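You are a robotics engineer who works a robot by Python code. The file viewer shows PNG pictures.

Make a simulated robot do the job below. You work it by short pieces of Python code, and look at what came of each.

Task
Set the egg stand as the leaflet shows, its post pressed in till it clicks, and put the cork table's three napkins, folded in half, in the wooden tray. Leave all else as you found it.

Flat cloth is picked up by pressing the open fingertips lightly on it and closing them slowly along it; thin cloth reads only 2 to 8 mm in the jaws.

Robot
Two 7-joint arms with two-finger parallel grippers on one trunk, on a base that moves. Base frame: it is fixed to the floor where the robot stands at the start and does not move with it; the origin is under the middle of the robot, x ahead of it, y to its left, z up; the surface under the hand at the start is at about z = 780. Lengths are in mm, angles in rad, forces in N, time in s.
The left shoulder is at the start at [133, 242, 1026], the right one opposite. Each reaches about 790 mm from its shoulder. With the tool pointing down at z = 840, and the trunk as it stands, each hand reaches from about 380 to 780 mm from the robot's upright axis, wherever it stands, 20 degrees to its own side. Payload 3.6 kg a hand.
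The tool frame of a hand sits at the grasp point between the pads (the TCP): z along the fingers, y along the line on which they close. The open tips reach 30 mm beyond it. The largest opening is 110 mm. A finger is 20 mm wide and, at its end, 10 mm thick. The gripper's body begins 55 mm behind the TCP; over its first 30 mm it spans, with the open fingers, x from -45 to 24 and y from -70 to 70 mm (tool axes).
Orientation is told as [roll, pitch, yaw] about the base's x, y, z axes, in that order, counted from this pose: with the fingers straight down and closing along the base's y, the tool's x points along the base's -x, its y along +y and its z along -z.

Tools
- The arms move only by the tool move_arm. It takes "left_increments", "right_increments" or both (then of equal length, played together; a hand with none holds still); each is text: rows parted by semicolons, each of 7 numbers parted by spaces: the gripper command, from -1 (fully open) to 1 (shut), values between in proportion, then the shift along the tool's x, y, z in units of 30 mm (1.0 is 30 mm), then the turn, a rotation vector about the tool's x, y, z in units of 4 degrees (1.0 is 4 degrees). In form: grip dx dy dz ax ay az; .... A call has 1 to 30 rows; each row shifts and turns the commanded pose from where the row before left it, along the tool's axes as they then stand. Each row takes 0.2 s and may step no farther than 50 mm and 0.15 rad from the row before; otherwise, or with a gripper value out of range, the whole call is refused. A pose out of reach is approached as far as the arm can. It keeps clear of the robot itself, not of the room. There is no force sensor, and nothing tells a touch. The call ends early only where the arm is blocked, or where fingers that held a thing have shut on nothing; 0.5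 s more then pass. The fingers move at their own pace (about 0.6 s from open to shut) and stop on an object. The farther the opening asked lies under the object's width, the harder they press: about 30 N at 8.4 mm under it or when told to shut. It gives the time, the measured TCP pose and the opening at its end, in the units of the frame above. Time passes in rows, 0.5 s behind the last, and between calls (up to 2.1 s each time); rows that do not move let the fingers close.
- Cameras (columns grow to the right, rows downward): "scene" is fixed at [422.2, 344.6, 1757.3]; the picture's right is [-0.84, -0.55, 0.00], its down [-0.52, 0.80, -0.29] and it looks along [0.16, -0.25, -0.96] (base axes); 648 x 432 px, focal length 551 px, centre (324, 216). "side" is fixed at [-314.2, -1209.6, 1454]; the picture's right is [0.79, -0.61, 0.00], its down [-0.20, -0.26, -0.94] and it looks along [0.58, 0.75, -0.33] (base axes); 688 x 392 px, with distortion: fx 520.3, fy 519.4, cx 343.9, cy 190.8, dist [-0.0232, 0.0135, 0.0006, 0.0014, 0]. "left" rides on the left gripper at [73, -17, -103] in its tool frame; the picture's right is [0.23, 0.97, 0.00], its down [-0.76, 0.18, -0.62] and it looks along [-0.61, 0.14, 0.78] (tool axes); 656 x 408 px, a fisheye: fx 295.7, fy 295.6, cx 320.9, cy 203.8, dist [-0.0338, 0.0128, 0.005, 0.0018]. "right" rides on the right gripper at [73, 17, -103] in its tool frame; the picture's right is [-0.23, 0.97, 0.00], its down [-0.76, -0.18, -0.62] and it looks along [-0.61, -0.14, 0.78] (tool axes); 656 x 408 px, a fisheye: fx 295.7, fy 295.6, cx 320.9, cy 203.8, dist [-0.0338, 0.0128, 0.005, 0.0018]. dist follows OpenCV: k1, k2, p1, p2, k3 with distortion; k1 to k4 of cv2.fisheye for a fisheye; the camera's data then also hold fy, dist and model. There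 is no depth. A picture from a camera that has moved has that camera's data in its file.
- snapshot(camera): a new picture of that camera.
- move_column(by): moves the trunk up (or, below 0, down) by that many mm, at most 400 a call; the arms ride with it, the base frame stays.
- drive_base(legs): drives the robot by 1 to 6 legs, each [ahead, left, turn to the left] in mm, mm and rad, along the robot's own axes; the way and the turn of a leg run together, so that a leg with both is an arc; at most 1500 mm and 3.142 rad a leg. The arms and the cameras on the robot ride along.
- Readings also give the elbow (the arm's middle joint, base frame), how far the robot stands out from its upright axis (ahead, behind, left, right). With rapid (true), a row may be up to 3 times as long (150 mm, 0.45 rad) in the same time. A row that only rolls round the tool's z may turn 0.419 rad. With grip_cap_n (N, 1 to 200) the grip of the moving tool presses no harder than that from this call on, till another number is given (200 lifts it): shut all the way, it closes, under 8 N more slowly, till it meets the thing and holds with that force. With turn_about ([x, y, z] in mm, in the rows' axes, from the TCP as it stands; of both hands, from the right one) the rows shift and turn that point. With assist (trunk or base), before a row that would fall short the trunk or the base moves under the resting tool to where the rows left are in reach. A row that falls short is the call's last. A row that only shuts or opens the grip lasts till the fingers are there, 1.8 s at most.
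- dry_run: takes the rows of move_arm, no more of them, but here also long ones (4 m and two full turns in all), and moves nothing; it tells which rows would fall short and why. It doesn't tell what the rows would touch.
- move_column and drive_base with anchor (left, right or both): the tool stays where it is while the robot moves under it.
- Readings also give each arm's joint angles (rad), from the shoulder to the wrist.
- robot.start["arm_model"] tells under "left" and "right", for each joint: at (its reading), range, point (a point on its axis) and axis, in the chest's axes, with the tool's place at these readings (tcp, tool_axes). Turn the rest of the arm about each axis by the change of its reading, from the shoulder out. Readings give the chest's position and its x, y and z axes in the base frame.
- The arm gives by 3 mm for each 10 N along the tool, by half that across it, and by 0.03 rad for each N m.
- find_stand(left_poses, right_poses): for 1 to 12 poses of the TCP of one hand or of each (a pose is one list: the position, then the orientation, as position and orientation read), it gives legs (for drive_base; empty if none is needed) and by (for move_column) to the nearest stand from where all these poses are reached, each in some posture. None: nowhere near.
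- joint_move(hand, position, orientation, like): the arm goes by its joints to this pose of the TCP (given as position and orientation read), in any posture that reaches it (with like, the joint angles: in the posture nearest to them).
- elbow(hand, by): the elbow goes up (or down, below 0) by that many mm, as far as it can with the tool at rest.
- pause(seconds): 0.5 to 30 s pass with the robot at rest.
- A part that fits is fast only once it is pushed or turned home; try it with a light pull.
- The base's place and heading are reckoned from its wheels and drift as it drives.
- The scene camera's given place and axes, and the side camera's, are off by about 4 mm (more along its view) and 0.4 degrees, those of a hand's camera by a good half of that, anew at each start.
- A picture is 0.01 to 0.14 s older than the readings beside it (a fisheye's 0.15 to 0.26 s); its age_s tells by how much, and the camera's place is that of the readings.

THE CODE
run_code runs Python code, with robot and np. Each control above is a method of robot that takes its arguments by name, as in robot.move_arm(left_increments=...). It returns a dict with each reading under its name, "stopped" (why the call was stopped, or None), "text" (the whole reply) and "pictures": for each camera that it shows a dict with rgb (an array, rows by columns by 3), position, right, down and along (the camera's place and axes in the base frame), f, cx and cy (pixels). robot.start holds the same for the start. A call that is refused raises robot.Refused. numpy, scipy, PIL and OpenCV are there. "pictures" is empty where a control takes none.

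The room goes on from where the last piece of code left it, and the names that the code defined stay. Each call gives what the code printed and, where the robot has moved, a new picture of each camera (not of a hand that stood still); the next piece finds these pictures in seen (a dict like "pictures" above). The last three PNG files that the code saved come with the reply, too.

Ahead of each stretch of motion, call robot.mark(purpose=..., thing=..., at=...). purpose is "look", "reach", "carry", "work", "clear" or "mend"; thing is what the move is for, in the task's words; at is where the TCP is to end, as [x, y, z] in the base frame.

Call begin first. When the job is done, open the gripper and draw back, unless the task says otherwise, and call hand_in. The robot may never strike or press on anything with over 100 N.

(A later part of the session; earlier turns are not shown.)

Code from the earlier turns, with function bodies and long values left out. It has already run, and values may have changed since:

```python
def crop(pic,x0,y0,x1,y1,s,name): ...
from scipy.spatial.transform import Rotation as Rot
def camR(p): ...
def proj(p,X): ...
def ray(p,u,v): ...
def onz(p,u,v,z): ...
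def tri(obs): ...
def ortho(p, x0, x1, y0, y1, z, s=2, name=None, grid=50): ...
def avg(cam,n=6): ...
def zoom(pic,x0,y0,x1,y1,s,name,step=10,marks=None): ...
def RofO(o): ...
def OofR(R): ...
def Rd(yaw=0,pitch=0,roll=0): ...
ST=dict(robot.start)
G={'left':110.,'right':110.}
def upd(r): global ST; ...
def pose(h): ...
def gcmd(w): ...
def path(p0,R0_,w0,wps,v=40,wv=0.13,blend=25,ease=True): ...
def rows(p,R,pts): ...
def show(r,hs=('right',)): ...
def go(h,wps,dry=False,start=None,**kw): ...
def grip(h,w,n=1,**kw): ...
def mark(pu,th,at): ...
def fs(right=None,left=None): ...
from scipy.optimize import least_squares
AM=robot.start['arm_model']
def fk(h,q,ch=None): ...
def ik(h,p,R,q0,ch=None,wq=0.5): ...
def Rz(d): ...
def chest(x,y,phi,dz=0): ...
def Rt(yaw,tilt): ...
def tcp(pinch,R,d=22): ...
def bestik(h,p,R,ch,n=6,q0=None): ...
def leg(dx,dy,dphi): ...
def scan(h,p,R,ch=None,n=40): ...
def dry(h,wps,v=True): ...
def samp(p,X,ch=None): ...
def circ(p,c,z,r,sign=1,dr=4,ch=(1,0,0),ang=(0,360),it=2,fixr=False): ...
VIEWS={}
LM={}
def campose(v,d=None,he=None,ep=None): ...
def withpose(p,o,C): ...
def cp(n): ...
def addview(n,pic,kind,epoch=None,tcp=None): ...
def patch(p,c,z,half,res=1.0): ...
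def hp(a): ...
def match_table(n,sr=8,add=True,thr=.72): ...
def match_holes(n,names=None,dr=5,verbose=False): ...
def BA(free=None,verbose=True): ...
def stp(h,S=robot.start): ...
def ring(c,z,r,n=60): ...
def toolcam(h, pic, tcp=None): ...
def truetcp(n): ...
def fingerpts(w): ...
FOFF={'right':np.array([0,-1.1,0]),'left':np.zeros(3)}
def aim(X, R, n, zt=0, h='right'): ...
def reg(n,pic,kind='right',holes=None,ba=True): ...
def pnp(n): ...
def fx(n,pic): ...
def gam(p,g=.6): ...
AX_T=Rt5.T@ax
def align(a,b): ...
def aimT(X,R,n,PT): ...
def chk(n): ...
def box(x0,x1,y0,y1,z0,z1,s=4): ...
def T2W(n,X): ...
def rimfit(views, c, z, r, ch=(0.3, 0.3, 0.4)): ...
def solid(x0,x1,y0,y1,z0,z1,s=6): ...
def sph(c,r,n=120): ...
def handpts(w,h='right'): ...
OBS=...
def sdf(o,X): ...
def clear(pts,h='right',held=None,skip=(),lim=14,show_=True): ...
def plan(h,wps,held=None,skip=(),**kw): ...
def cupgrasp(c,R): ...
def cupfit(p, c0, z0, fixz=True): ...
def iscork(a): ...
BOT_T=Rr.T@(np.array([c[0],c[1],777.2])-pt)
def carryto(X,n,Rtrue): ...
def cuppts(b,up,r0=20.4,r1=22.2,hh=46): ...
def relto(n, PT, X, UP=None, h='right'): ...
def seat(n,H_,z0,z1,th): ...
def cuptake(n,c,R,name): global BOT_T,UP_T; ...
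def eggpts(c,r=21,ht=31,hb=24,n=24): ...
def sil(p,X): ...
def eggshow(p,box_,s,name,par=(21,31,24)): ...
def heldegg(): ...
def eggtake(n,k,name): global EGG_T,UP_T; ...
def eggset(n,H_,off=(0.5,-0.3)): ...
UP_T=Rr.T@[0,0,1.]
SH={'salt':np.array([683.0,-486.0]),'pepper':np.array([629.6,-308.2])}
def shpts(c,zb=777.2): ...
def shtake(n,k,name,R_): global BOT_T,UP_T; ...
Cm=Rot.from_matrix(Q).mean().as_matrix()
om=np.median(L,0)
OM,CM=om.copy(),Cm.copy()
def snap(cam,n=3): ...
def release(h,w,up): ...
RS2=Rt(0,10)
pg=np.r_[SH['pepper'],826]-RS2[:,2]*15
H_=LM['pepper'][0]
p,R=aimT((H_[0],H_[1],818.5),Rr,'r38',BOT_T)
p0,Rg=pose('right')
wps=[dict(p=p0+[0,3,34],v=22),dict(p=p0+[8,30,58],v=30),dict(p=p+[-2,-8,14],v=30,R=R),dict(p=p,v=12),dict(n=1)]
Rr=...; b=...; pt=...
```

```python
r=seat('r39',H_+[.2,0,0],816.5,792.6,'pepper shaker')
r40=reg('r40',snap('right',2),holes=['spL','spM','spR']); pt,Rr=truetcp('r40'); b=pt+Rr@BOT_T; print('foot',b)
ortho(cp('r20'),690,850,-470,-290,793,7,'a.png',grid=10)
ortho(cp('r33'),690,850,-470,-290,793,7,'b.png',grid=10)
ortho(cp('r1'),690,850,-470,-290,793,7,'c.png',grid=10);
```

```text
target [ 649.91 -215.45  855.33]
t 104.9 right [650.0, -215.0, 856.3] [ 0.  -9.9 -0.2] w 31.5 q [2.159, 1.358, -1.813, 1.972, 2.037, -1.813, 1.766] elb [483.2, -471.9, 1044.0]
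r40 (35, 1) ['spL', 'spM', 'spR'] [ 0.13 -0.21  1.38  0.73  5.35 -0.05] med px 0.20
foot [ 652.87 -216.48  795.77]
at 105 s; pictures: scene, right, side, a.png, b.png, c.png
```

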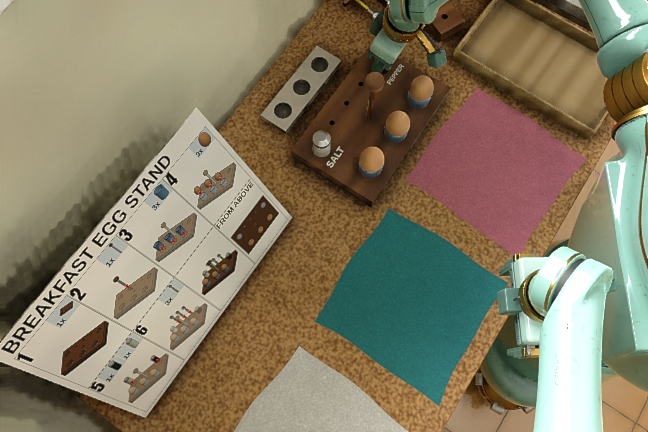

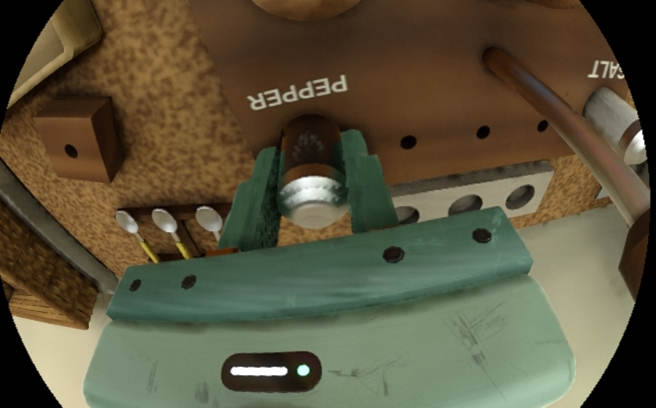

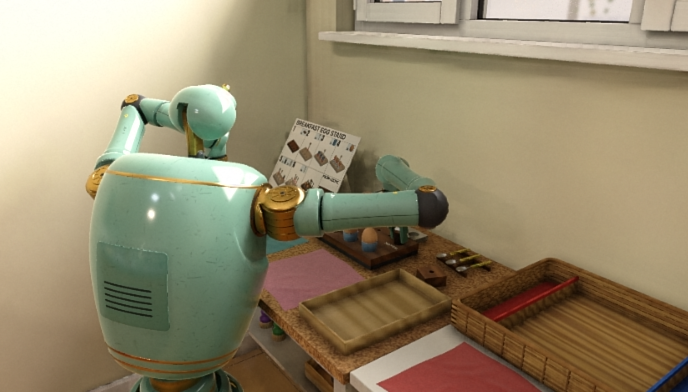

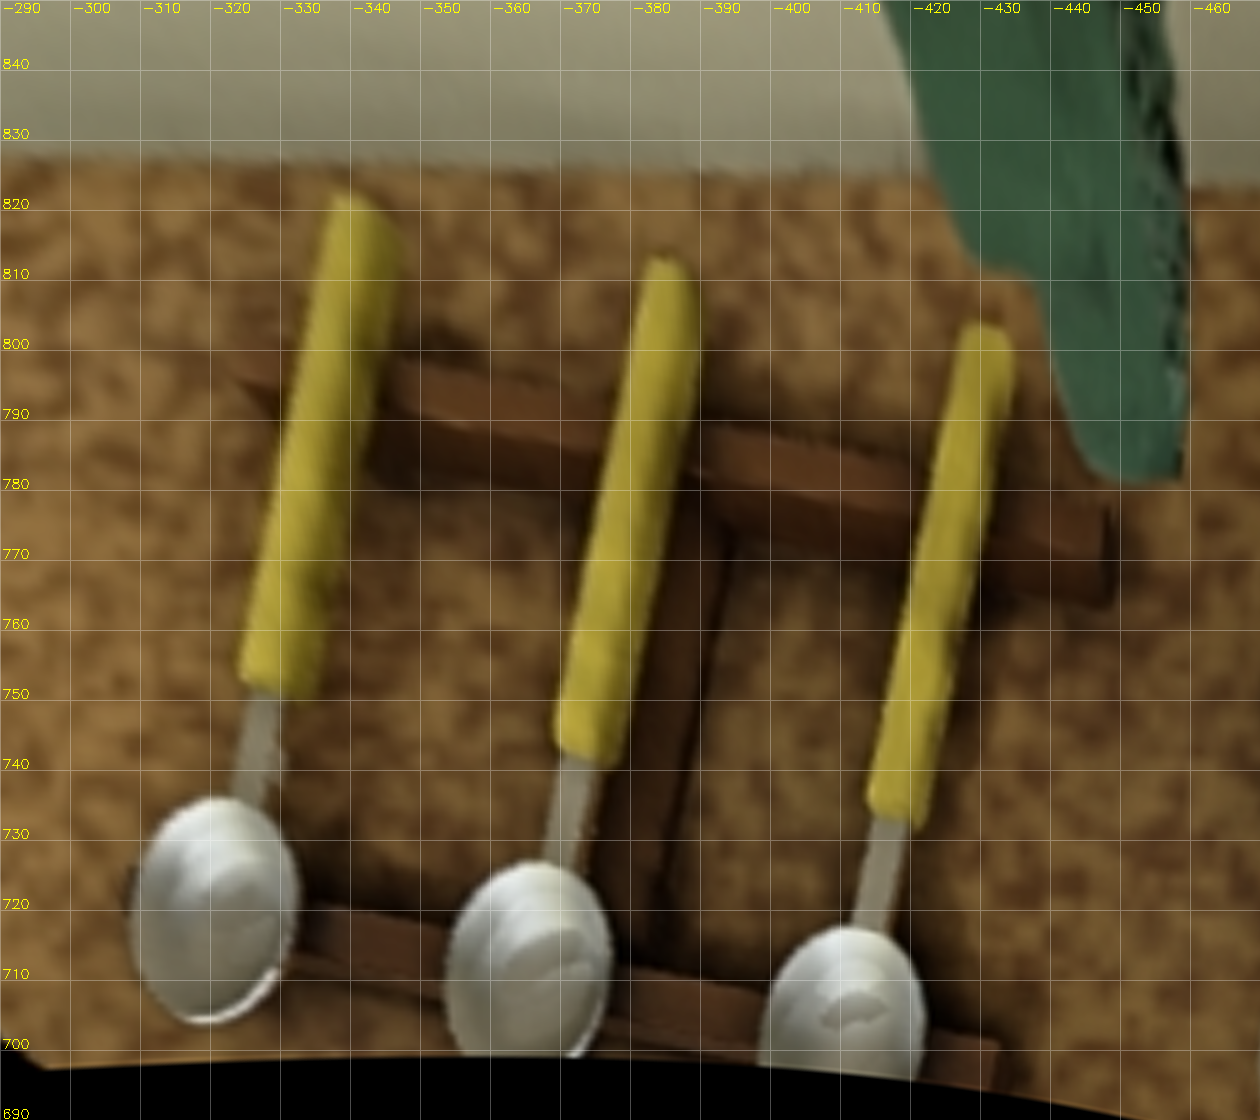

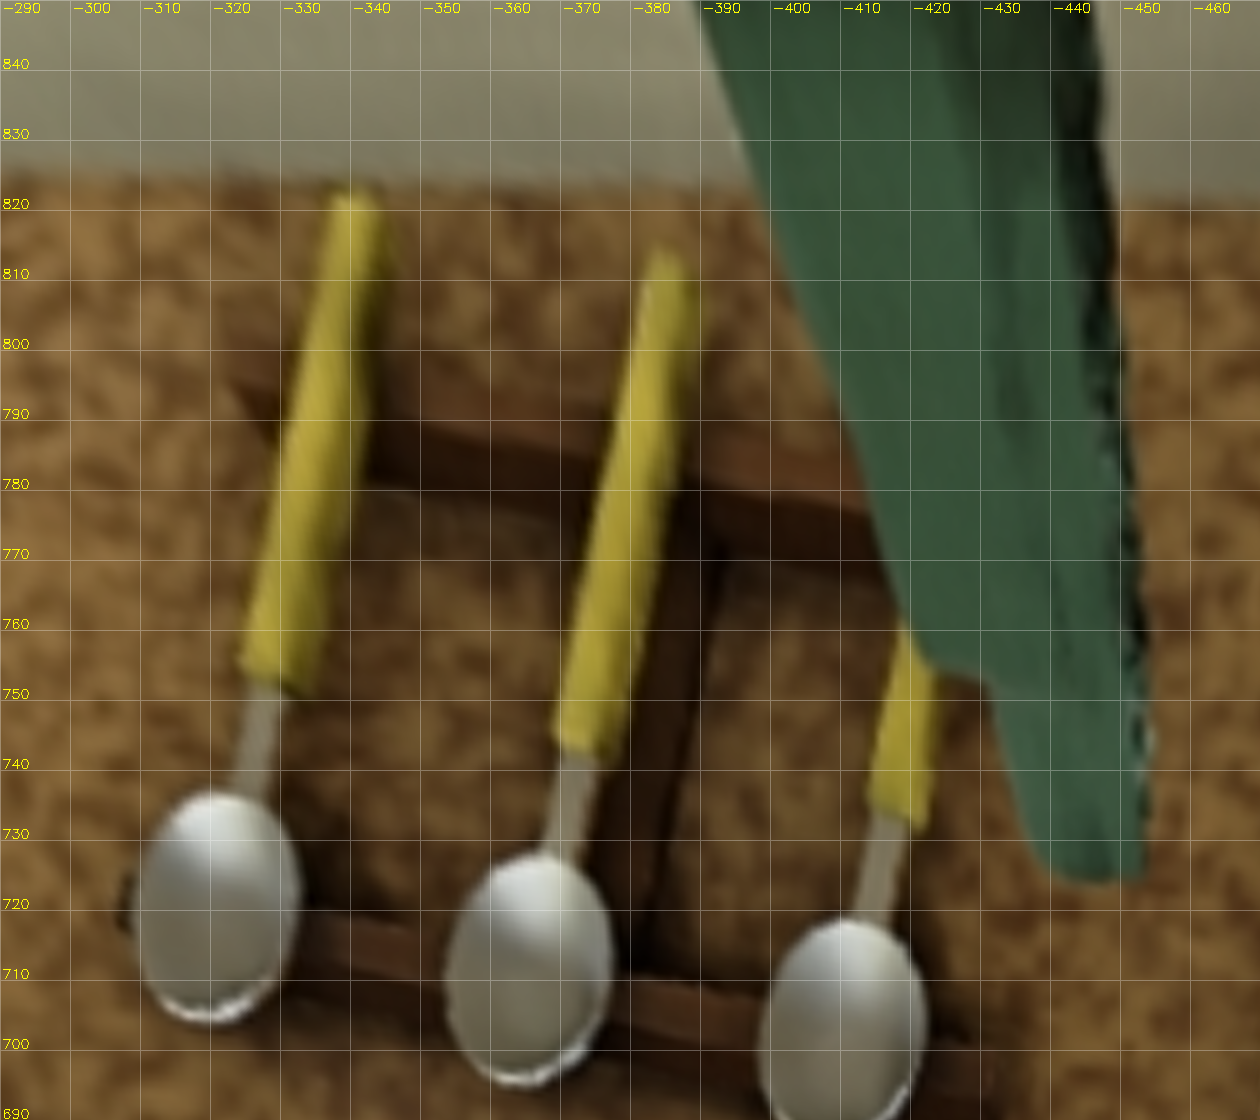

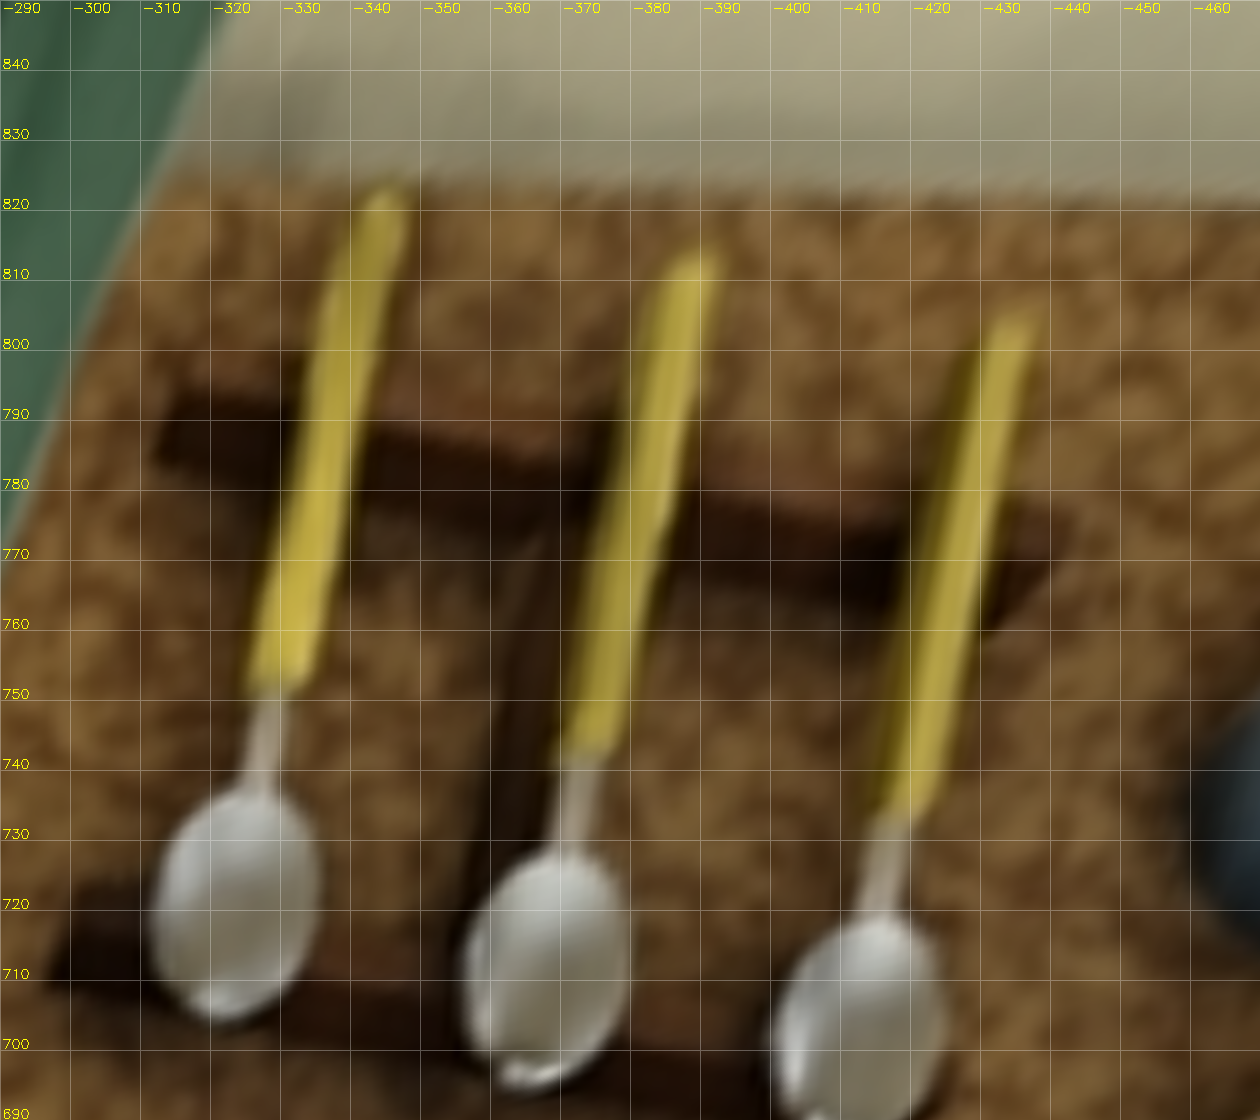

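```python
OBS['pepperin']=('c',652.9,-217.1,16.2,793,866); OBS.pop('rack')
def handpts(w,h='right'):
    s=1 if h=='right' else -1
    D={'finger':np.r_[solid(-10,10,w/2,w/2+10,10,33,4),solid(-10,10,-w/2-10,-w/2,10,33,4),solid(-12,12,w/2,w/2+15,-55,10),solid(-12,12,-w/2-15,-w/2,-55,10)],
       'body':np.r_[solid(-25,25,-63,63,-105,-55),solid(-45,-24,-27,27,-102,-55),np.concatenate([ring((0,0),z,33,20) for z in range(-170,-100,10)])],
       'cam':np.r_[sph((79,19*s,-111),21),np.linspace((30,8*s,-130),(75,18*s,-120),8)],'wrist':sph((0,0,-190),52)}
    return D
def posclear(p,R,w,skip=()):
    best=(99,None)
    for part,X in handpts(w).items():
        W=X@R.T+p
        for k,o in OBS.items():
            if k in skip: continue
            d=sdf(o,W).min()
            if d<best[0]: best=(round(float(d),1),part+'/'+k)
    return best
qn=np.array(ST['right_joint angles']); rg=np.array(AM['right']['range'])
def ikm(p,R,q0):
    # IK that also keeps joints off their ends
    def f(q):
        a,b,_,_=fk('right',q); m=np.minimum(q-rg[:,0],rg[:,1]-q)
        return np.r_[a-p,200*Rot.from_matrix(b@R.T).as_rotvec(),.15*(q-q0),2*np.maximum(0,.4-m)]
    s=least_squares(f,np.clip(q0,rg[:,0]+.01,rg[:,1]-.01),bounds=(rg[:,0],rg[:,1]),max_nfev=80); return s.x,np.linalg.norm(s.fun[:6]),np.min(np.minimum(s.x-rg[:,0],rg[:,1]-s.x))
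for hk in ['spL','spM','spR']:
    H_=LM[hk][0]
    for b_ in (40,45,50):
        for yaw in (90,100,110,120,130):
            R=Rt(yaw,b_); c=min(posclear(tcp((H_[0],H_[1],z),R,26),R,20) for z in(849,862,876))
            q0=qn.copy(); q0[6]=-.5; q,e,m=ikm(tcp((H_[0],H_[1],880),R,26),R,q0)
            print(hk,b_,yaw,c,'err %.1f margin %.2f'%(e,m),q,fk('right',q)[2][3].round())
```

```text
spL 40 90 (-7.7, 'body/knob') err 0.0 margin 0.55 [ 2.04  1.23 -1.69  1.73  2.31 -1.15 -0.3 ] [ 506. -440. 1042.]
spL 40 100 (-8.4, 'body/knob') err 0.0 margin 0.40 [ 1.95  1.19 -1.59  1.61  2.47 -1.3  -0.49] [ 514. -426. 1034.]
spL 40 110 (-6.8, 'body/knob') err 0.0 margin 0.38 [ 1.6   1.08 -1.08  1.48  2.49 -1.66 -0.48] [ 524. -402.  990.]
spL 40 120 (1.5, 'body/knob') err 0.0 margin 0.32 [ 1.46  0.93 -0.79  1.35  2.54 -2.01 -0.45] [ 533. -367.  960.]
spL 40 130 (13.7, 'body/knob') err 0.0 margin 0.22 [ 1.46  0.81 -0.67  1.2   2.64 -2.34 -0.42] [ 539. -332.  950.]
spL 45 90 (-8.3, 'body/knob') err 0.0 margin 0.51 [ 2.    1.27 -1.68  1.74  2.35 -1.05 -0.41] [ 500. -450. 1036.]
spL 45 100 (-7.0, 'body/knob') err 0.0 margin 0.39 [ 1.76  1.21 -1.37  1.61  2.47 -1.29 -0.54] [ 510. -434. 1014.]
spL 45 110 (-4.4, 'body/knob') err 0.0 margin 0.37 [ 1.43  1.06 -0.86  1.47  2.49 -1.69 -0.5 ] [ 520. -402.  966.]
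spL 45 120 (7.9, 'body/knob') err 0.0 margin 0.31 [ 1.34  0.88 -0.6   1.32  2.55 -2.09 -0.43] [ 528. -360.  936.]
spL 45 130 (20.2, 'body/knob') err 0.0 margin 0.17 [ 1.41  0.78 -0.58  1.16  2.69 -2.38 -0.42] [ 537. -328.  939.]
spL 50 90 (-10.3, 'cam/pepperin') err 0.0 margin 0.45 [ 1.96  1.3  -1.68  1.75  2.41 -0.96 -0.54] [ 494. -458. 1031.]
spL 50 100 (-6.2, 'body/knob') err 0.0 margin 0.38 [ 1.53  1.21 -1.12  1.61  2.48 -1.29 -0.58] [ 505. -439.  991.]
spL 50 110 (1.9, 'body/knob') err 0.0 margin 0.37 [ 1.27  1.02 -0.65  1.45  2.5  -1.74 -0.5 ] [ 515. -399.  940.]
spL 50 120 (14.1, 'body/knob') err 0.0 margin 0.30 [ 1.24  0.8  -0.38  1.29  2.57 -2.21 -0.37] [ 523. -346.  911.]
spL 50 130 (14.8, 'wrist/wall') err 0.0 margin 0.13 [ 1.37  0.75 -0.5   1.11  2.74 -2.42 -0.41] [ 535. -323.  930.]
spM 40 90 (14.2, 'body/knob') err 0.0 margin 0.48 [ 2.08  1.36 -1.73  1.76  2.38 -1.21 -0.38] [ 482. -473. 1039.]
spM 40 100 (19.7, 'body/knob') err 0.0 margin 0.38 [ 1.76  1.3  -1.35  1.64  2.49 -1.43 -0.5 ] [ 494. -458. 1018.]
spM 40 110 (21.4, 'finger/postshaft') err 0.0 margin 0.33 [ 1.44  1.18 -0.89  1.52  2.53 -1.76 -0.49] [ 507. -433.  982.]
spM 40 120 (20.7, 'finger/postshaft') err 0.0 margin 0.26 [ 1.33  1.02 -0.62  1.39  2.6  -2.13 -0.43] [ 519. -397.  951.]
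spM 40 130 (21.4, 'finger/postshaft') err 0.0 margin 0.13 [ 1.43  0.96 -0.71  1.26  2.74 -2.32 -0.49] [ 530. -375.  959.]
spM 45 90 (19.3, 'cam/pepperin') err 0.0 margin 0.43 [ 2.06  1.4  -1.74  1.76  2.43 -1.12 -0.5 ] [ 475. -481. 1035.]
spM 45 100 (21.3, 'finger/postshaft') err 0.0 margin 0.36 [ 1.48  1.31 -1.04  1.63  2.5  -1.43 -0.54] [ 489. -463.  997.]
spM 45 110 (21.4, 'finger/postshaft') err 0.0 margin 0.31 [ 1.27  1.15 -0.68  1.5   2.55 -1.79 -0.51] [ 503. -433.  960.]
spM 45 120 (20.8, 'finger/postshaft') err 0.0 margin 0.23 [ 1.24  0.97 -0.47  1.36  2.64 -2.2  -0.41] [ 516. -391.  932.]
spM 45 130 (21.5, 'finger/postshaft') err 0.0 margin 0.07 [ 1.38  0.93 -0.63  1.21  2.79 -2.36 -0.48] [ 528. -371.  949.]
spM 50 90 (15.3, 'cam/pepperin') err 0.0 margin 0.38 [ 1.84  1.43 -1.53  1.76  2.48 -1.06 -0.6 ] [ 469. -488. 1023.]
spM 50 100 (17.2, 'body/pepperin') err 0.0 margin 0.32 [ 1.3   1.31 -0.87  1.62  2.54 -1.4  -0.61] [ 483. -468.  985.]
spM 50 110 (15.9, 'body/pepperin') err 0.0 margin 0.29 [ 1.14  1.11 -0.51  1.48  2.58 -1.82 -0.52] [ 498. -430.  940.]
spM 50 120 (15.9, 'body/pepperin') err 0.0 margin 0.19 [ 1.17  0.92 -0.34  1.32  2.67 -2.26 -0.39] [ 513. -383.  915.]
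spM 50 130 (15.9, 'wrist/wall') err 0.0 margin 0.01 [ 1.34  0.9  -0.56  1.16  2.85 -2.4  -0.48] [ 527. -367.  939.]
spR 40 90 (6.9, 'finger/pepperin') err 0.0 margin 0.41 [ 2.13  1.48 -1.77  1.76  2.45 -1.29 -0.46] [ 457. -500. 1034.]
spR 40 100 (4.8, 'finger/pepperin') err 0.0 margin 0.33 [ 1.47  1.4  -1.02  1.65  2.53 -1.54 -0.53] [ 472. -484. 1008.]
spR 40 110 (1.6, 'finger/pepperin') err 0.0 margin 0.26 [ 1.27  1.27 -0.7   1.53  2.6  -1.85 -0.53] [ 488. -460.  979.]
spR 40 120 (1.7, 'finger/pepperin') err 0.0 margin 0.17 [ 1.25  1.13 -0.56  1.41  2.69 -2.17 -0.48] [ 503. -430.  957.]
spR 40 130 (5.1, 'finger/pepperin') err 0.0 margin 0.04 [ 1.42  1.09 -0.76  1.29  2.82 -2.31 -0.57] [ 516. -413.  971.]
spR 45 90 (3.4, 'finger/pepperin') err 0.0 margin 0.36 [ 1.96  1.52 -1.62  1.76  2.51 -1.22 -0.57] [ 450. -507. 1028.]
spR 45 100 (2.5, 'finger/pepperin') err 0.0 margin 0.30 [ 1.12  1.38 -0.65  1.63  2.56 -1.54 -0.57] [ 467. -487.  990.]
spR 45 110 (-0.2, 'finger/pepperin') err 0.0 margin 0.23 [ 1.11  1.24 -0.52  1.5   2.63 -1.87 -0.55] [ 484. -460.  963.]
spR 45 120 (0.5, 'finger/pepperin') err 0.0 margin 0.13 [ 1.15  1.08 -0.41  1.36  2.73 -2.24 -0.46] [ 502. -424.  940.]
spR 45 130 (4.8, 'finger/pepperin') err 3.4 margin 0.00 [ 1.32  1.05 -0.61  1.25  2.86 -2.37 -0.54] [ 515. -408.  955.]
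spR 50 90 (0.6, 'finger/pepperin') err 0.0 margin 0.28 [ 1.83  1.54 -1.52  1.75  2.58 -1.15 -0.7 ] [ 444. -512. 1025.]
spR 50 100 (-0.7, 'finger/pepperin') err 0.0 margin 0.28 [ 0.86  1.33 -0.36  1.61  2.58 -1.56 -0.6 ] [ 462. -488.  969.]
spR 50 110 (-1.3, 'finger/pepperin') err 0.0 margin 0.22 [ 0.95  1.13 -0.25  1.47  2.64 -1.98 -0.5 ] [ 481. -450.  930.]
spR 50 120 (-0.7, 'finger/pepperin') err 0.0 margin 0.08 [ 1.1   1.04 -0.32  1.32  2.78 -2.28 -0.45] [ 500. -419.  927.]
spR 50 130 (4.8, 'finger/pepperin') err 11.4 margin 0.00 [ 1.23  1.02 -0.48  1.24  2.86 -2.38 -0.53] [ 511. -406.  939.]
at 105 s; pictures: none, as the robot has not moved
```

```python
def Rl(az,t,roll): return Rt(az,t)@Rot.from_euler('z',-roll,degrees=True).as_matrix()
SPY=-11.2; U=np.array([np.cos(np.radians(SPY)),np.sin(np.radians(SPY)),0])
SP={1:np.array([751.5,-329.5,793.5]),2:np.array([742,-373.7,793.5]),3:np.array([733,-418,793.5])}
RG=Rl(SPY,45,180); print(np.degrees(OofR(RG)))
pin=SP[1]+14*U; ph=tcp(pin+[0,0,26],RG,26)
mark('clear','pepper shaker',pose('right')[0]+[0,0,55]); release('right',50,0)
p0,Rg=pose('right')
wps=[dict(p=p0+[0,-2,52],v=25),dict(p=(680,-290,915),R=Rl(-3,14,25),w=36),dict(p=(715,-325,895),R=Rl(SPY,28,110),w=26),dict(p=ph+[-4,0,10],R=RG),dict(p=ph,v=15),dict(n=1)]
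ok=plan('right',wps,v=45,wv=.145)
if ok:
    mark('reach','spoon',ph); r=go('right',wps,v=45,wv=.145)
    r41=reg('r41',snap('right',3),holes=[])
    ortho(r41,690,850,-470,-290,793.5,7,'a.png',grid=10)
```

```text
[ -0.   45.  168.8]
t 105.5 right [649.8, -215.5, 855.8] [ 0.  -9.9 -0.2] w 50.6 q [2.159, 1.36, -1.813, 1.976, 2.035, -1.813, 1.768] elb [482.0, -472.0, 1043.9]
clear: {('finger', 'pepperin'): (3.3, 1.5)}
26 every row is in reach
t 111.4 right [747.5, -327.4, 838.1] [ -0.3  44.8 168.6] w 25.5 q [1.859, 1.59, -1.709, 1.979, 1.117, -1.388, -1.349] elb [432.1, -521.0, 1021.1]
r41 (62, 3) [] [-2.75 -2.01 -4.24  4.82  9.45 -2.01] med px 0.13
at 111 s; pictures: scene, right, side, a.png
```

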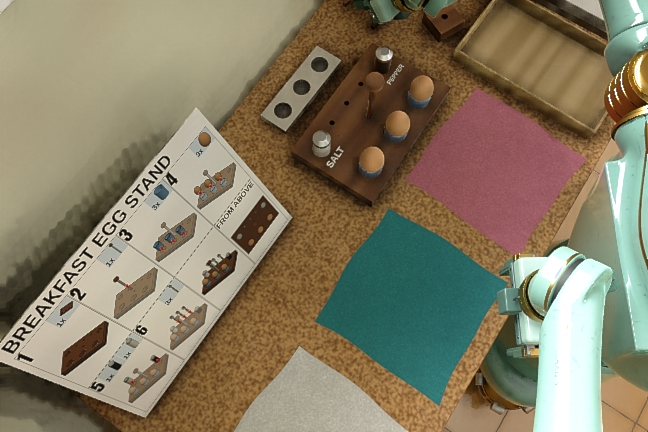

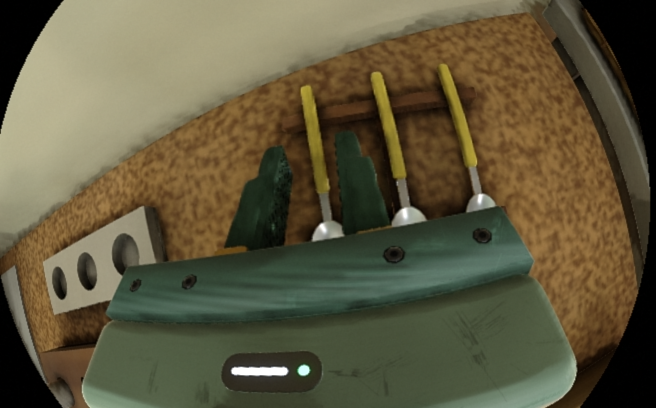

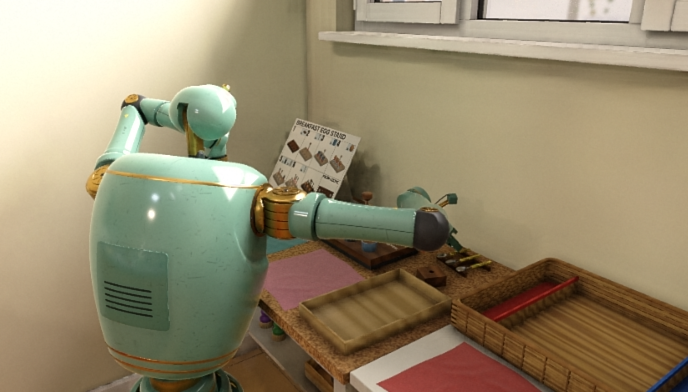

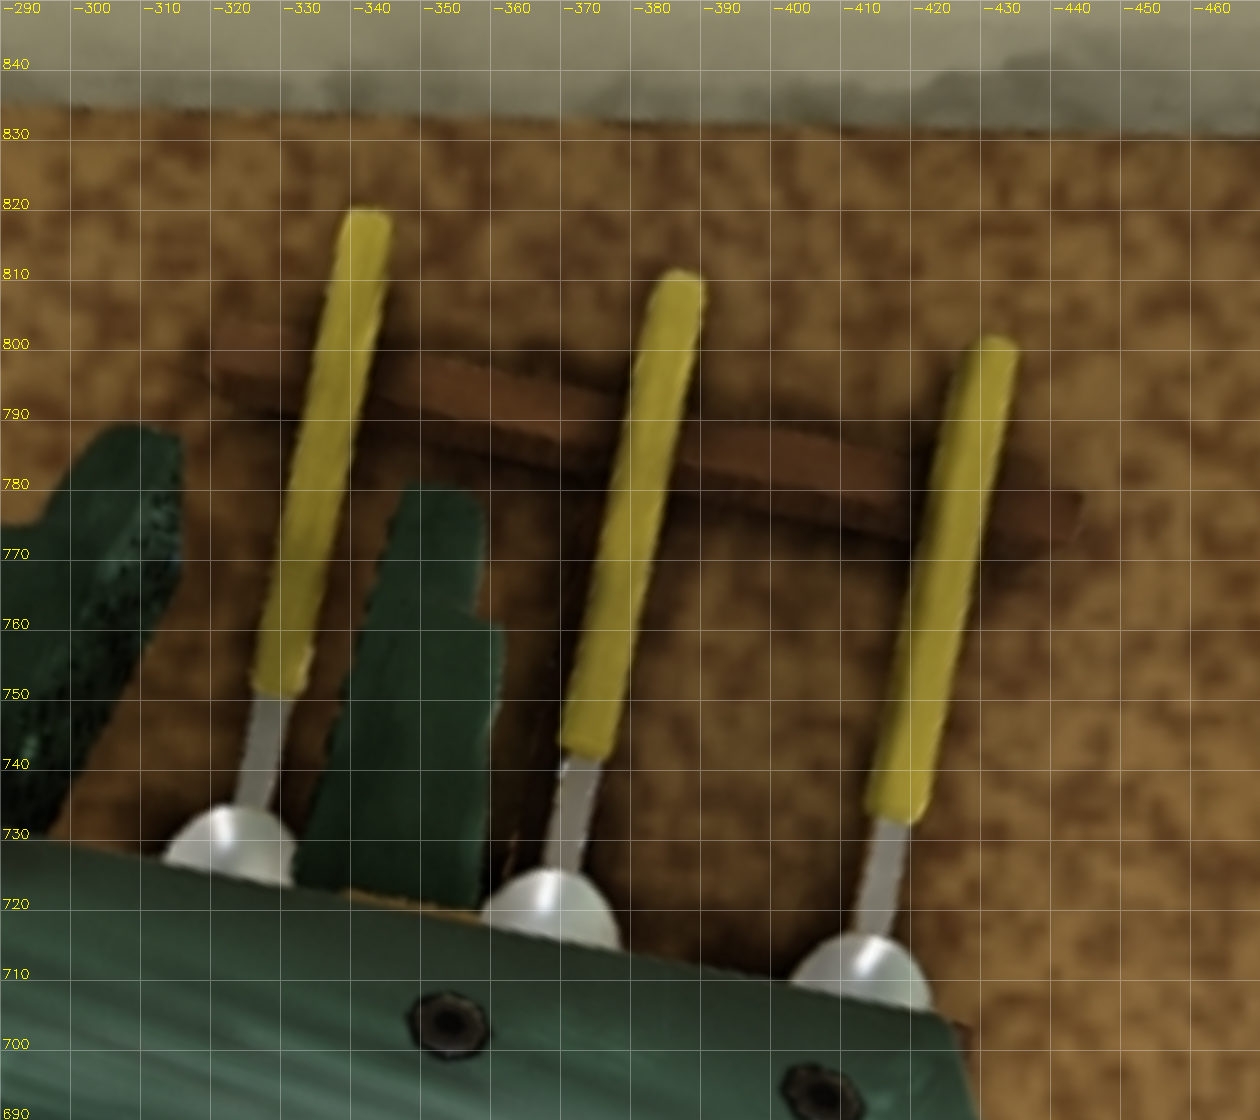

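```python
TC=toolcam('right',VIEWS['r41']['pic'])
obs=[(109.9,1,416,119),(109.9,-1,209.5,163),(65.1,1,373.3,126),(65.1,-1,246,153.7),(30.1,1,338.5,132.3),(30.1,-1,277,146),(43.5,1,352.3,129.3),(43.5,-1,265,148.5),(62.1,1,370.3,126),(62.1,-1,248.5,153)]
def f(x): return np.concatenate([proj(TC,[x[0],x[1]+s*(w/2+x[3]),x[2]])-[u,v] for w,s,u,v in obs])
s=least_squares(f,[10,-1,30,0]); print(s.x,s.fun)
def yel(p,X): return samp(p,X,(.5,.5,-1))
def hedges(p,P0,Ud,N,ss,half=9):
    # both edges of the yellow handle, along direction N, at stations ss
    out=[]; t=np.arange(-half,half,.1)
    for s_ in ss:
        X=P0+s_*Ud+t[:,None]*N; g=np.mean([yel(p,X+k*Ud) for k in(-1,0,1)],0); pk=g.max(); i=g.argmax()
        lo=min(g[:8].mean(),g[-8:].mean()); 
        a=i
        while a>0 and g[a]>(pk+g[:8].mean())/2: a-=1
        b=i
        while b<len(t)-1 and g[b]>(pk+g[-8:].mean())/2: b+=1
        out.append((s_,(t[a]+t[b])/2,t[b]-t[a]))
    return np.array(out)
N=np.array([-U[1],U[0],0])
for k in (1,2,3):
    for n in ('r41','r20','r1'): print(k,n,hedges(cp(n),SP[k],U,N,[5,20,35,55,65])[:,1:].T.ravel())
zoom(gam(cp('r41')),270,70,380,240,8,'a.png',10)
```

```text
[12.16 -1.01 30.19  1.02] [ 0.24  0.16  0.09 -0.41 -0.01  0.12 -0.19 -0.56  0.31  0.18 -0.   -0.36 -0.27  0.66 -0.21  0.    0.05  0.63 -0.11 -0.51]
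1 r41 [-0.35 -0.05 -0.05 -0.3   0.1   6.9   6.9   7.5   7.6   7.2 ]
1 r20 [1.05 1.25 0.9  0.7  1.5  8.9  8.7  9.   9.6  8.  ]
1 r1 [ 0.1  -0.25 -0.4   0.1  -1.2   8.6   8.5   8.2   8.2   7.4 ]
2 r41 [ 0.35 -0.15 -0.2  -0.1  -0.45  7.5   6.7   7.4   7.4   6.9 ]
2 r20 [0.7  0.05 0.45 0.1  1.1  8.4  9.1  9.1  9.2  7.4 ]
2 r1 [ 0.1   0.2  -0.45 -0.6  -0.85  7.8   8.6   9.3   8.4   7.9 ]
3 r41 [-0.3  -0.45 -0.4  -0.4  -1.1   7.2   6.7   7.4   7.6   6.  ]
3 r20 [ 0.55  0.2   0.2   0.75 -0.15  7.9   8.    8.6   7.1   8.1 ]
3 r1 [-0.65 -0.4  -0.4  -1.3  -1.75  7.7   8.8  10.    7.6   7.3 ]
at 111 s; pictures: a.png
```

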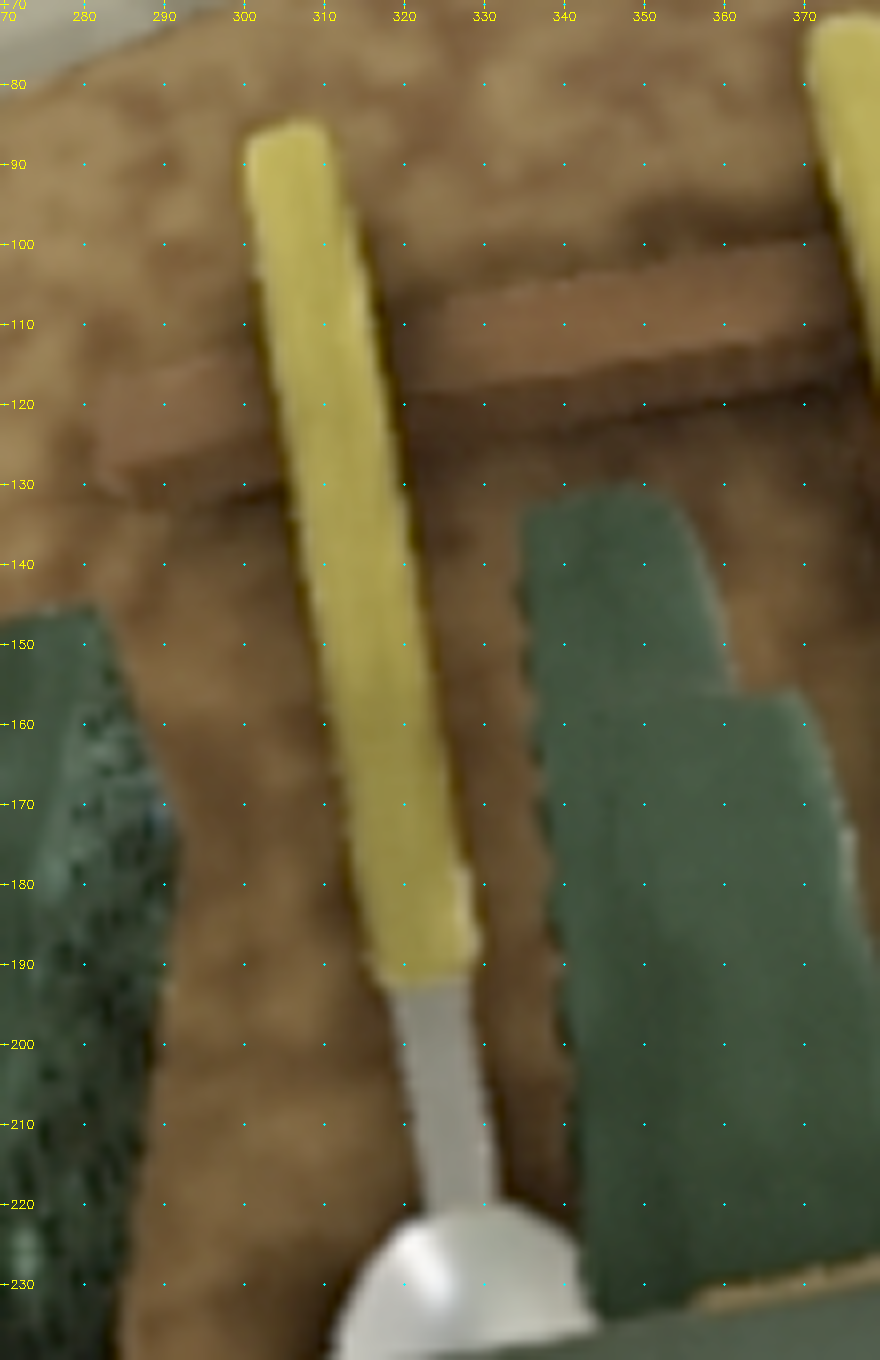

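```python
FOFF['right']=np.array([2.2,-1.0,0.2])
def sptake(n,k,name,RG):
    global END_T,AX_T
    pin=SP[k]+14*U+[0,0,.3]
    p,R=aim(pin,RG,n,23); mark('reach','spoon',p); print('target',p)
    go('right',[dict(p=p,R=R,w=22)],v=12); grip('right',0,grip_cap_n=200)
    q=reg(name,snap('right',3),holes=[]); pt,Rr=truetcp(name)
    e=hedges(q,SP[k],U,N,[30,40,50,60]); print(e[:,1:].T.ravel()); co=np.polyfit(e[:,0],e[:,1],1)
    End=SP[k]+69.7*U+N*np.polyval(co,69.7)+[0,0,.3]; ax=U+co[0]*N; ax/=np.linalg.norm(ax)
    END_T=Rr.T@(End-pt); AX_T=Rr.T@ax; print(END_T,AX_T*100)
    zoom(gam(q),270,70,380,240,7,'a.png',10,marks=proj(q,np.r_[[End-s_*ax+w_*N for s_ in range(0,71,5) for w_ in(-3.8,3.8)]])); return Rr
Rr=sptake('r41',1,'r42',RG)
```

```text
target [ 750.17 -327.7   812.89]
t 113.3 right [750.8, -328.6, 813.0] [  0.6  45.5 169.3] w 22.5 q [1.803, 1.566, -1.74, 1.951, 1.023, -1.326, -1.306] elb [438.1, -517.0, 1018.0]
t 113.8 right [750.3, -328.6, 813.4] [  0.1  45.9 169. ] w 6.0 q [1.801, 1.571, -1.74, 1.957, 1.012, -1.319, -1.299] elb [436.9, -518.0, 1019.0]
r42 (67, 0) [] [-2.99 -1.4  -5.24  5.9  10.14 -5.06] med px 0.17
[-0.5  -0.45 -0.55 -0.45  7.4   7.5   7.5   7.3 ]
[41.68 -0.98 62.47] [70.39 -0.31 71.03]
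at 114 s; pictures: scene, right, side, a.png
```

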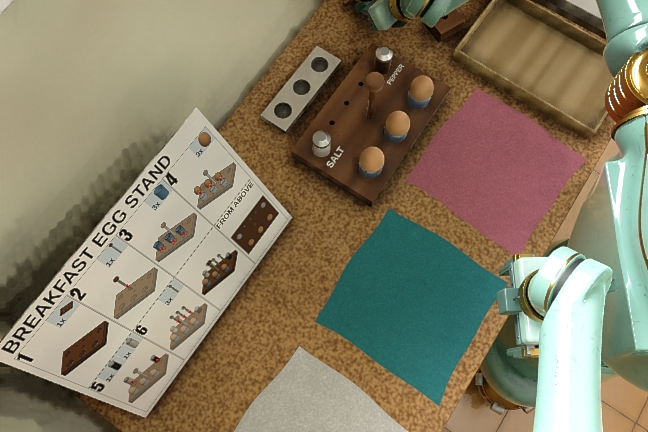

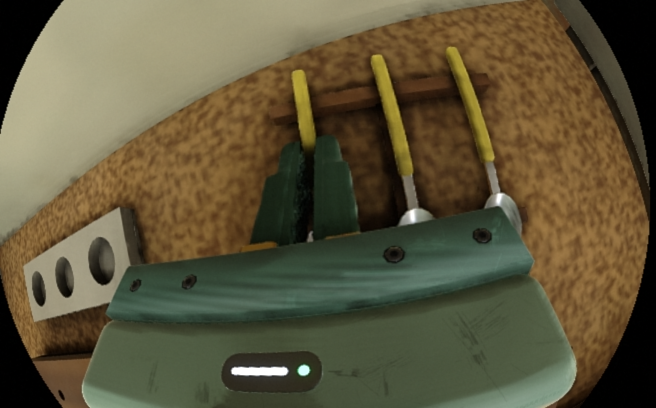

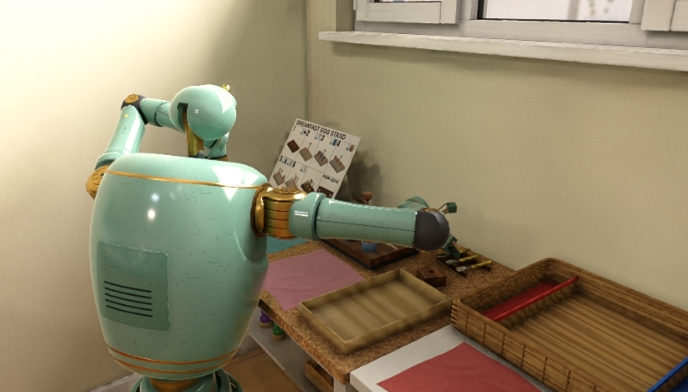

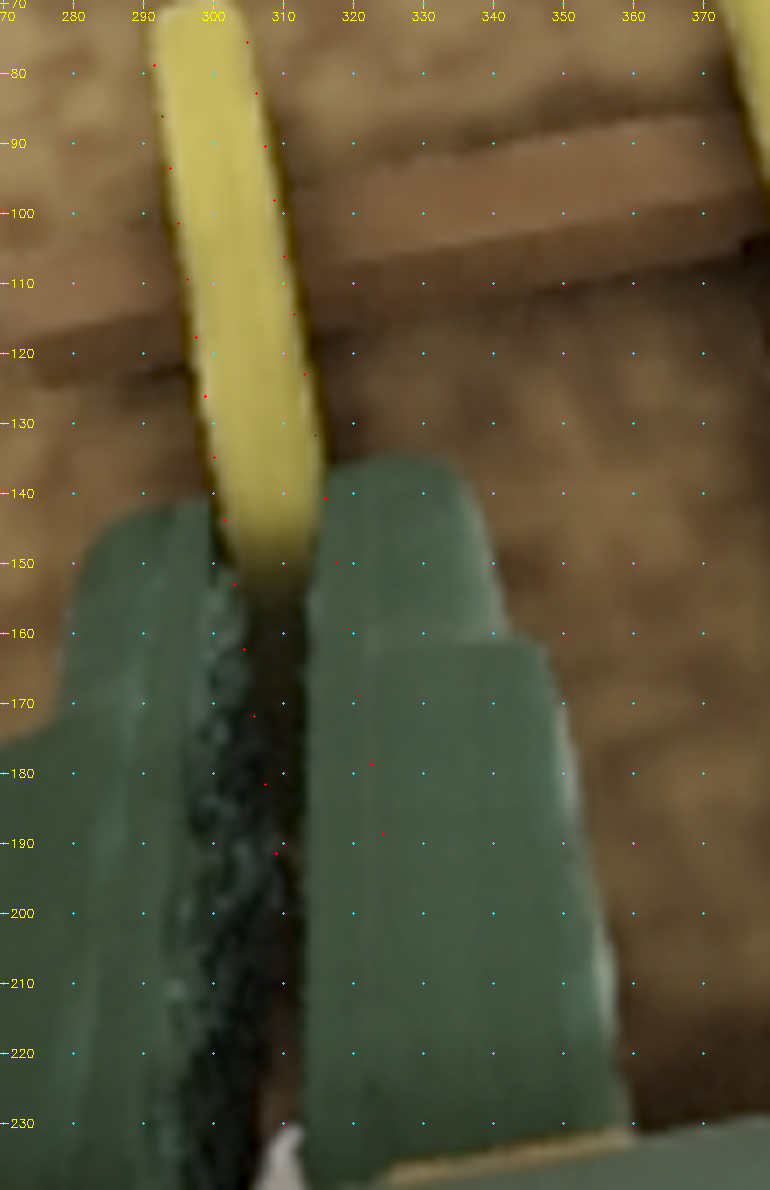

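```python
def spoonpts():
    n=np.array([0,1.,0]); m=np.cross(AX_T,n)
    L=[END_T-s_*AX_T+4*(np.cos(a)*n+np.sin(a)*m) for s_ in range(0,86,5) for a in np.arange(0,6.2,1.57)]
    L+=[END_T-(102+16*np.cos(a))*AX_T+12*np.sin(a)*n+k*m for a in np.arange(0,6.28,.4) for k in(-5,5)]
    return np.array(L)
def inspose(hk,yaw,z):
    R=Rt(yaw,45); R=align(R@AX_T,np.array([0,0,-1.]))@R; H_=LM[hk][0]; return np.array([H_[0],H_[1],z])-R@END_T,R
pI,RI=inspose('spL',122,824); print(pI,np.degrees(OofR(RI)))
p0,Rg=pose('right')
wps=[dict(p=p0+[-3,0,32],v=20),dict(p=(735,-300,885),R=Rt(158,-28)),dict(p=(722,-235,918),R=Rt(135,5)),dict(p=(712,-150,920),R=Rt(122,35)),dict(p=pI+[8,-12,16],R=RI),dict(p=pI,v=12),dict(n=1)]
ok=plan('right',wps,held=(7,spoonpts()),v=40,wv=.14)
```

```text
[675.93 -74.44 897.71] [  0.25 -44.74 121.82]
clear: {('finger', 'table'): (13.8, 0.0), ('held', 'stand'): (10.6, 19.0), ('body', 'knob'): (11.9, 18.0)}
20 every row is in reach
at 114 s; pictures: scene, side
```

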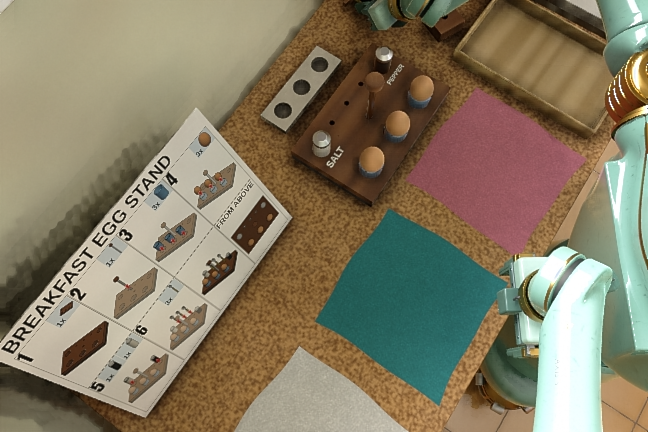

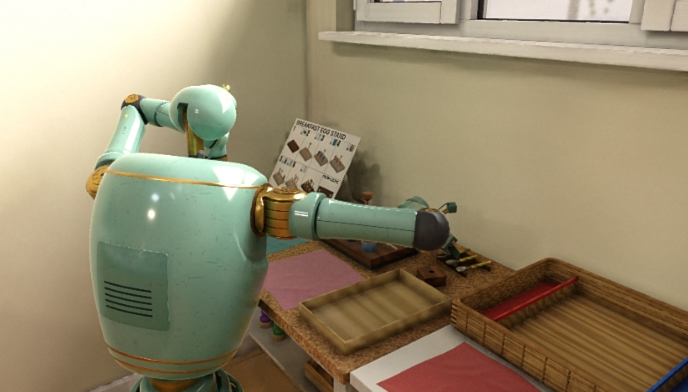

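```python
pI,RI=inspose('spL',122,827); pI=pI+[2,-1,0]
wps=[dict(p=p0+[-3,0,32],v=20),dict(p=(735,-300,885),R=Rt(158,-28)),dict(p=(722,-235,920),R=Rt(135,5)),dict(p=(714,-150,922),R=Rt(122,35)),dict(p=pI+[10,-14,14],R=RI),dict(p=pI,v=12),dict(n=1.5)]
mark('carry','spoon',pI); r=go('right',wps,v=40,wv=.14)
def splook(name,hk,holes,ext=True):
    q=reg(name,snap('right',3),holes=holes); pt,Rr=truetcp(name); E=pt+Rr@END_T; ax=Rr@AX_T; H_=LM[hk][0]; print('end',E,'hole',H_,'axis',ax*100)
    K=np.concatenate([ring(E-s_*ax,(E-s_*ax)[2],3.8,16) for s_ in(0,20,40)])
    zoom(gam(q),265,30,345,150,10,'a.png',10,marks=proj(q,np.r_[K,ring(H_,813.4,4.9,24)]))
    if ext:
        s_=fx('scene',snap('scene',3)); u,v=proj(s_,H_).astype(int); zoom(gam(s_),u-20,max(v-40,0),u+20,v+10,20,'b.png',10,marks=proj(s_,np.r_[K,ring(H_,813.4,4.9,24)]))
    return q,E,ax
q,E,ax=splook('r43','spL',['spL','spM','spR'])
```

```text
t 118.1 right [677.2, -75.4, 899.2] [  0.8 -44.8 121.4] w 6.0 q [1.843, 1.033, -1.461, 1.293, 2.805, -1.707, -0.803] elb [535.1, -382.9, 1019.9]
r43 (12, 0) ['spL'] [-1.45 -0.57  0.39 -0.33 16.23  5.48] med px 0.07
end [667.05 -63.65 826.02] hole [668.96 -61.86 813.41] axis [ -2.26  -0.3  -99.97]
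at 118 s; pictures: scene, right, side, a.png, b.png
```

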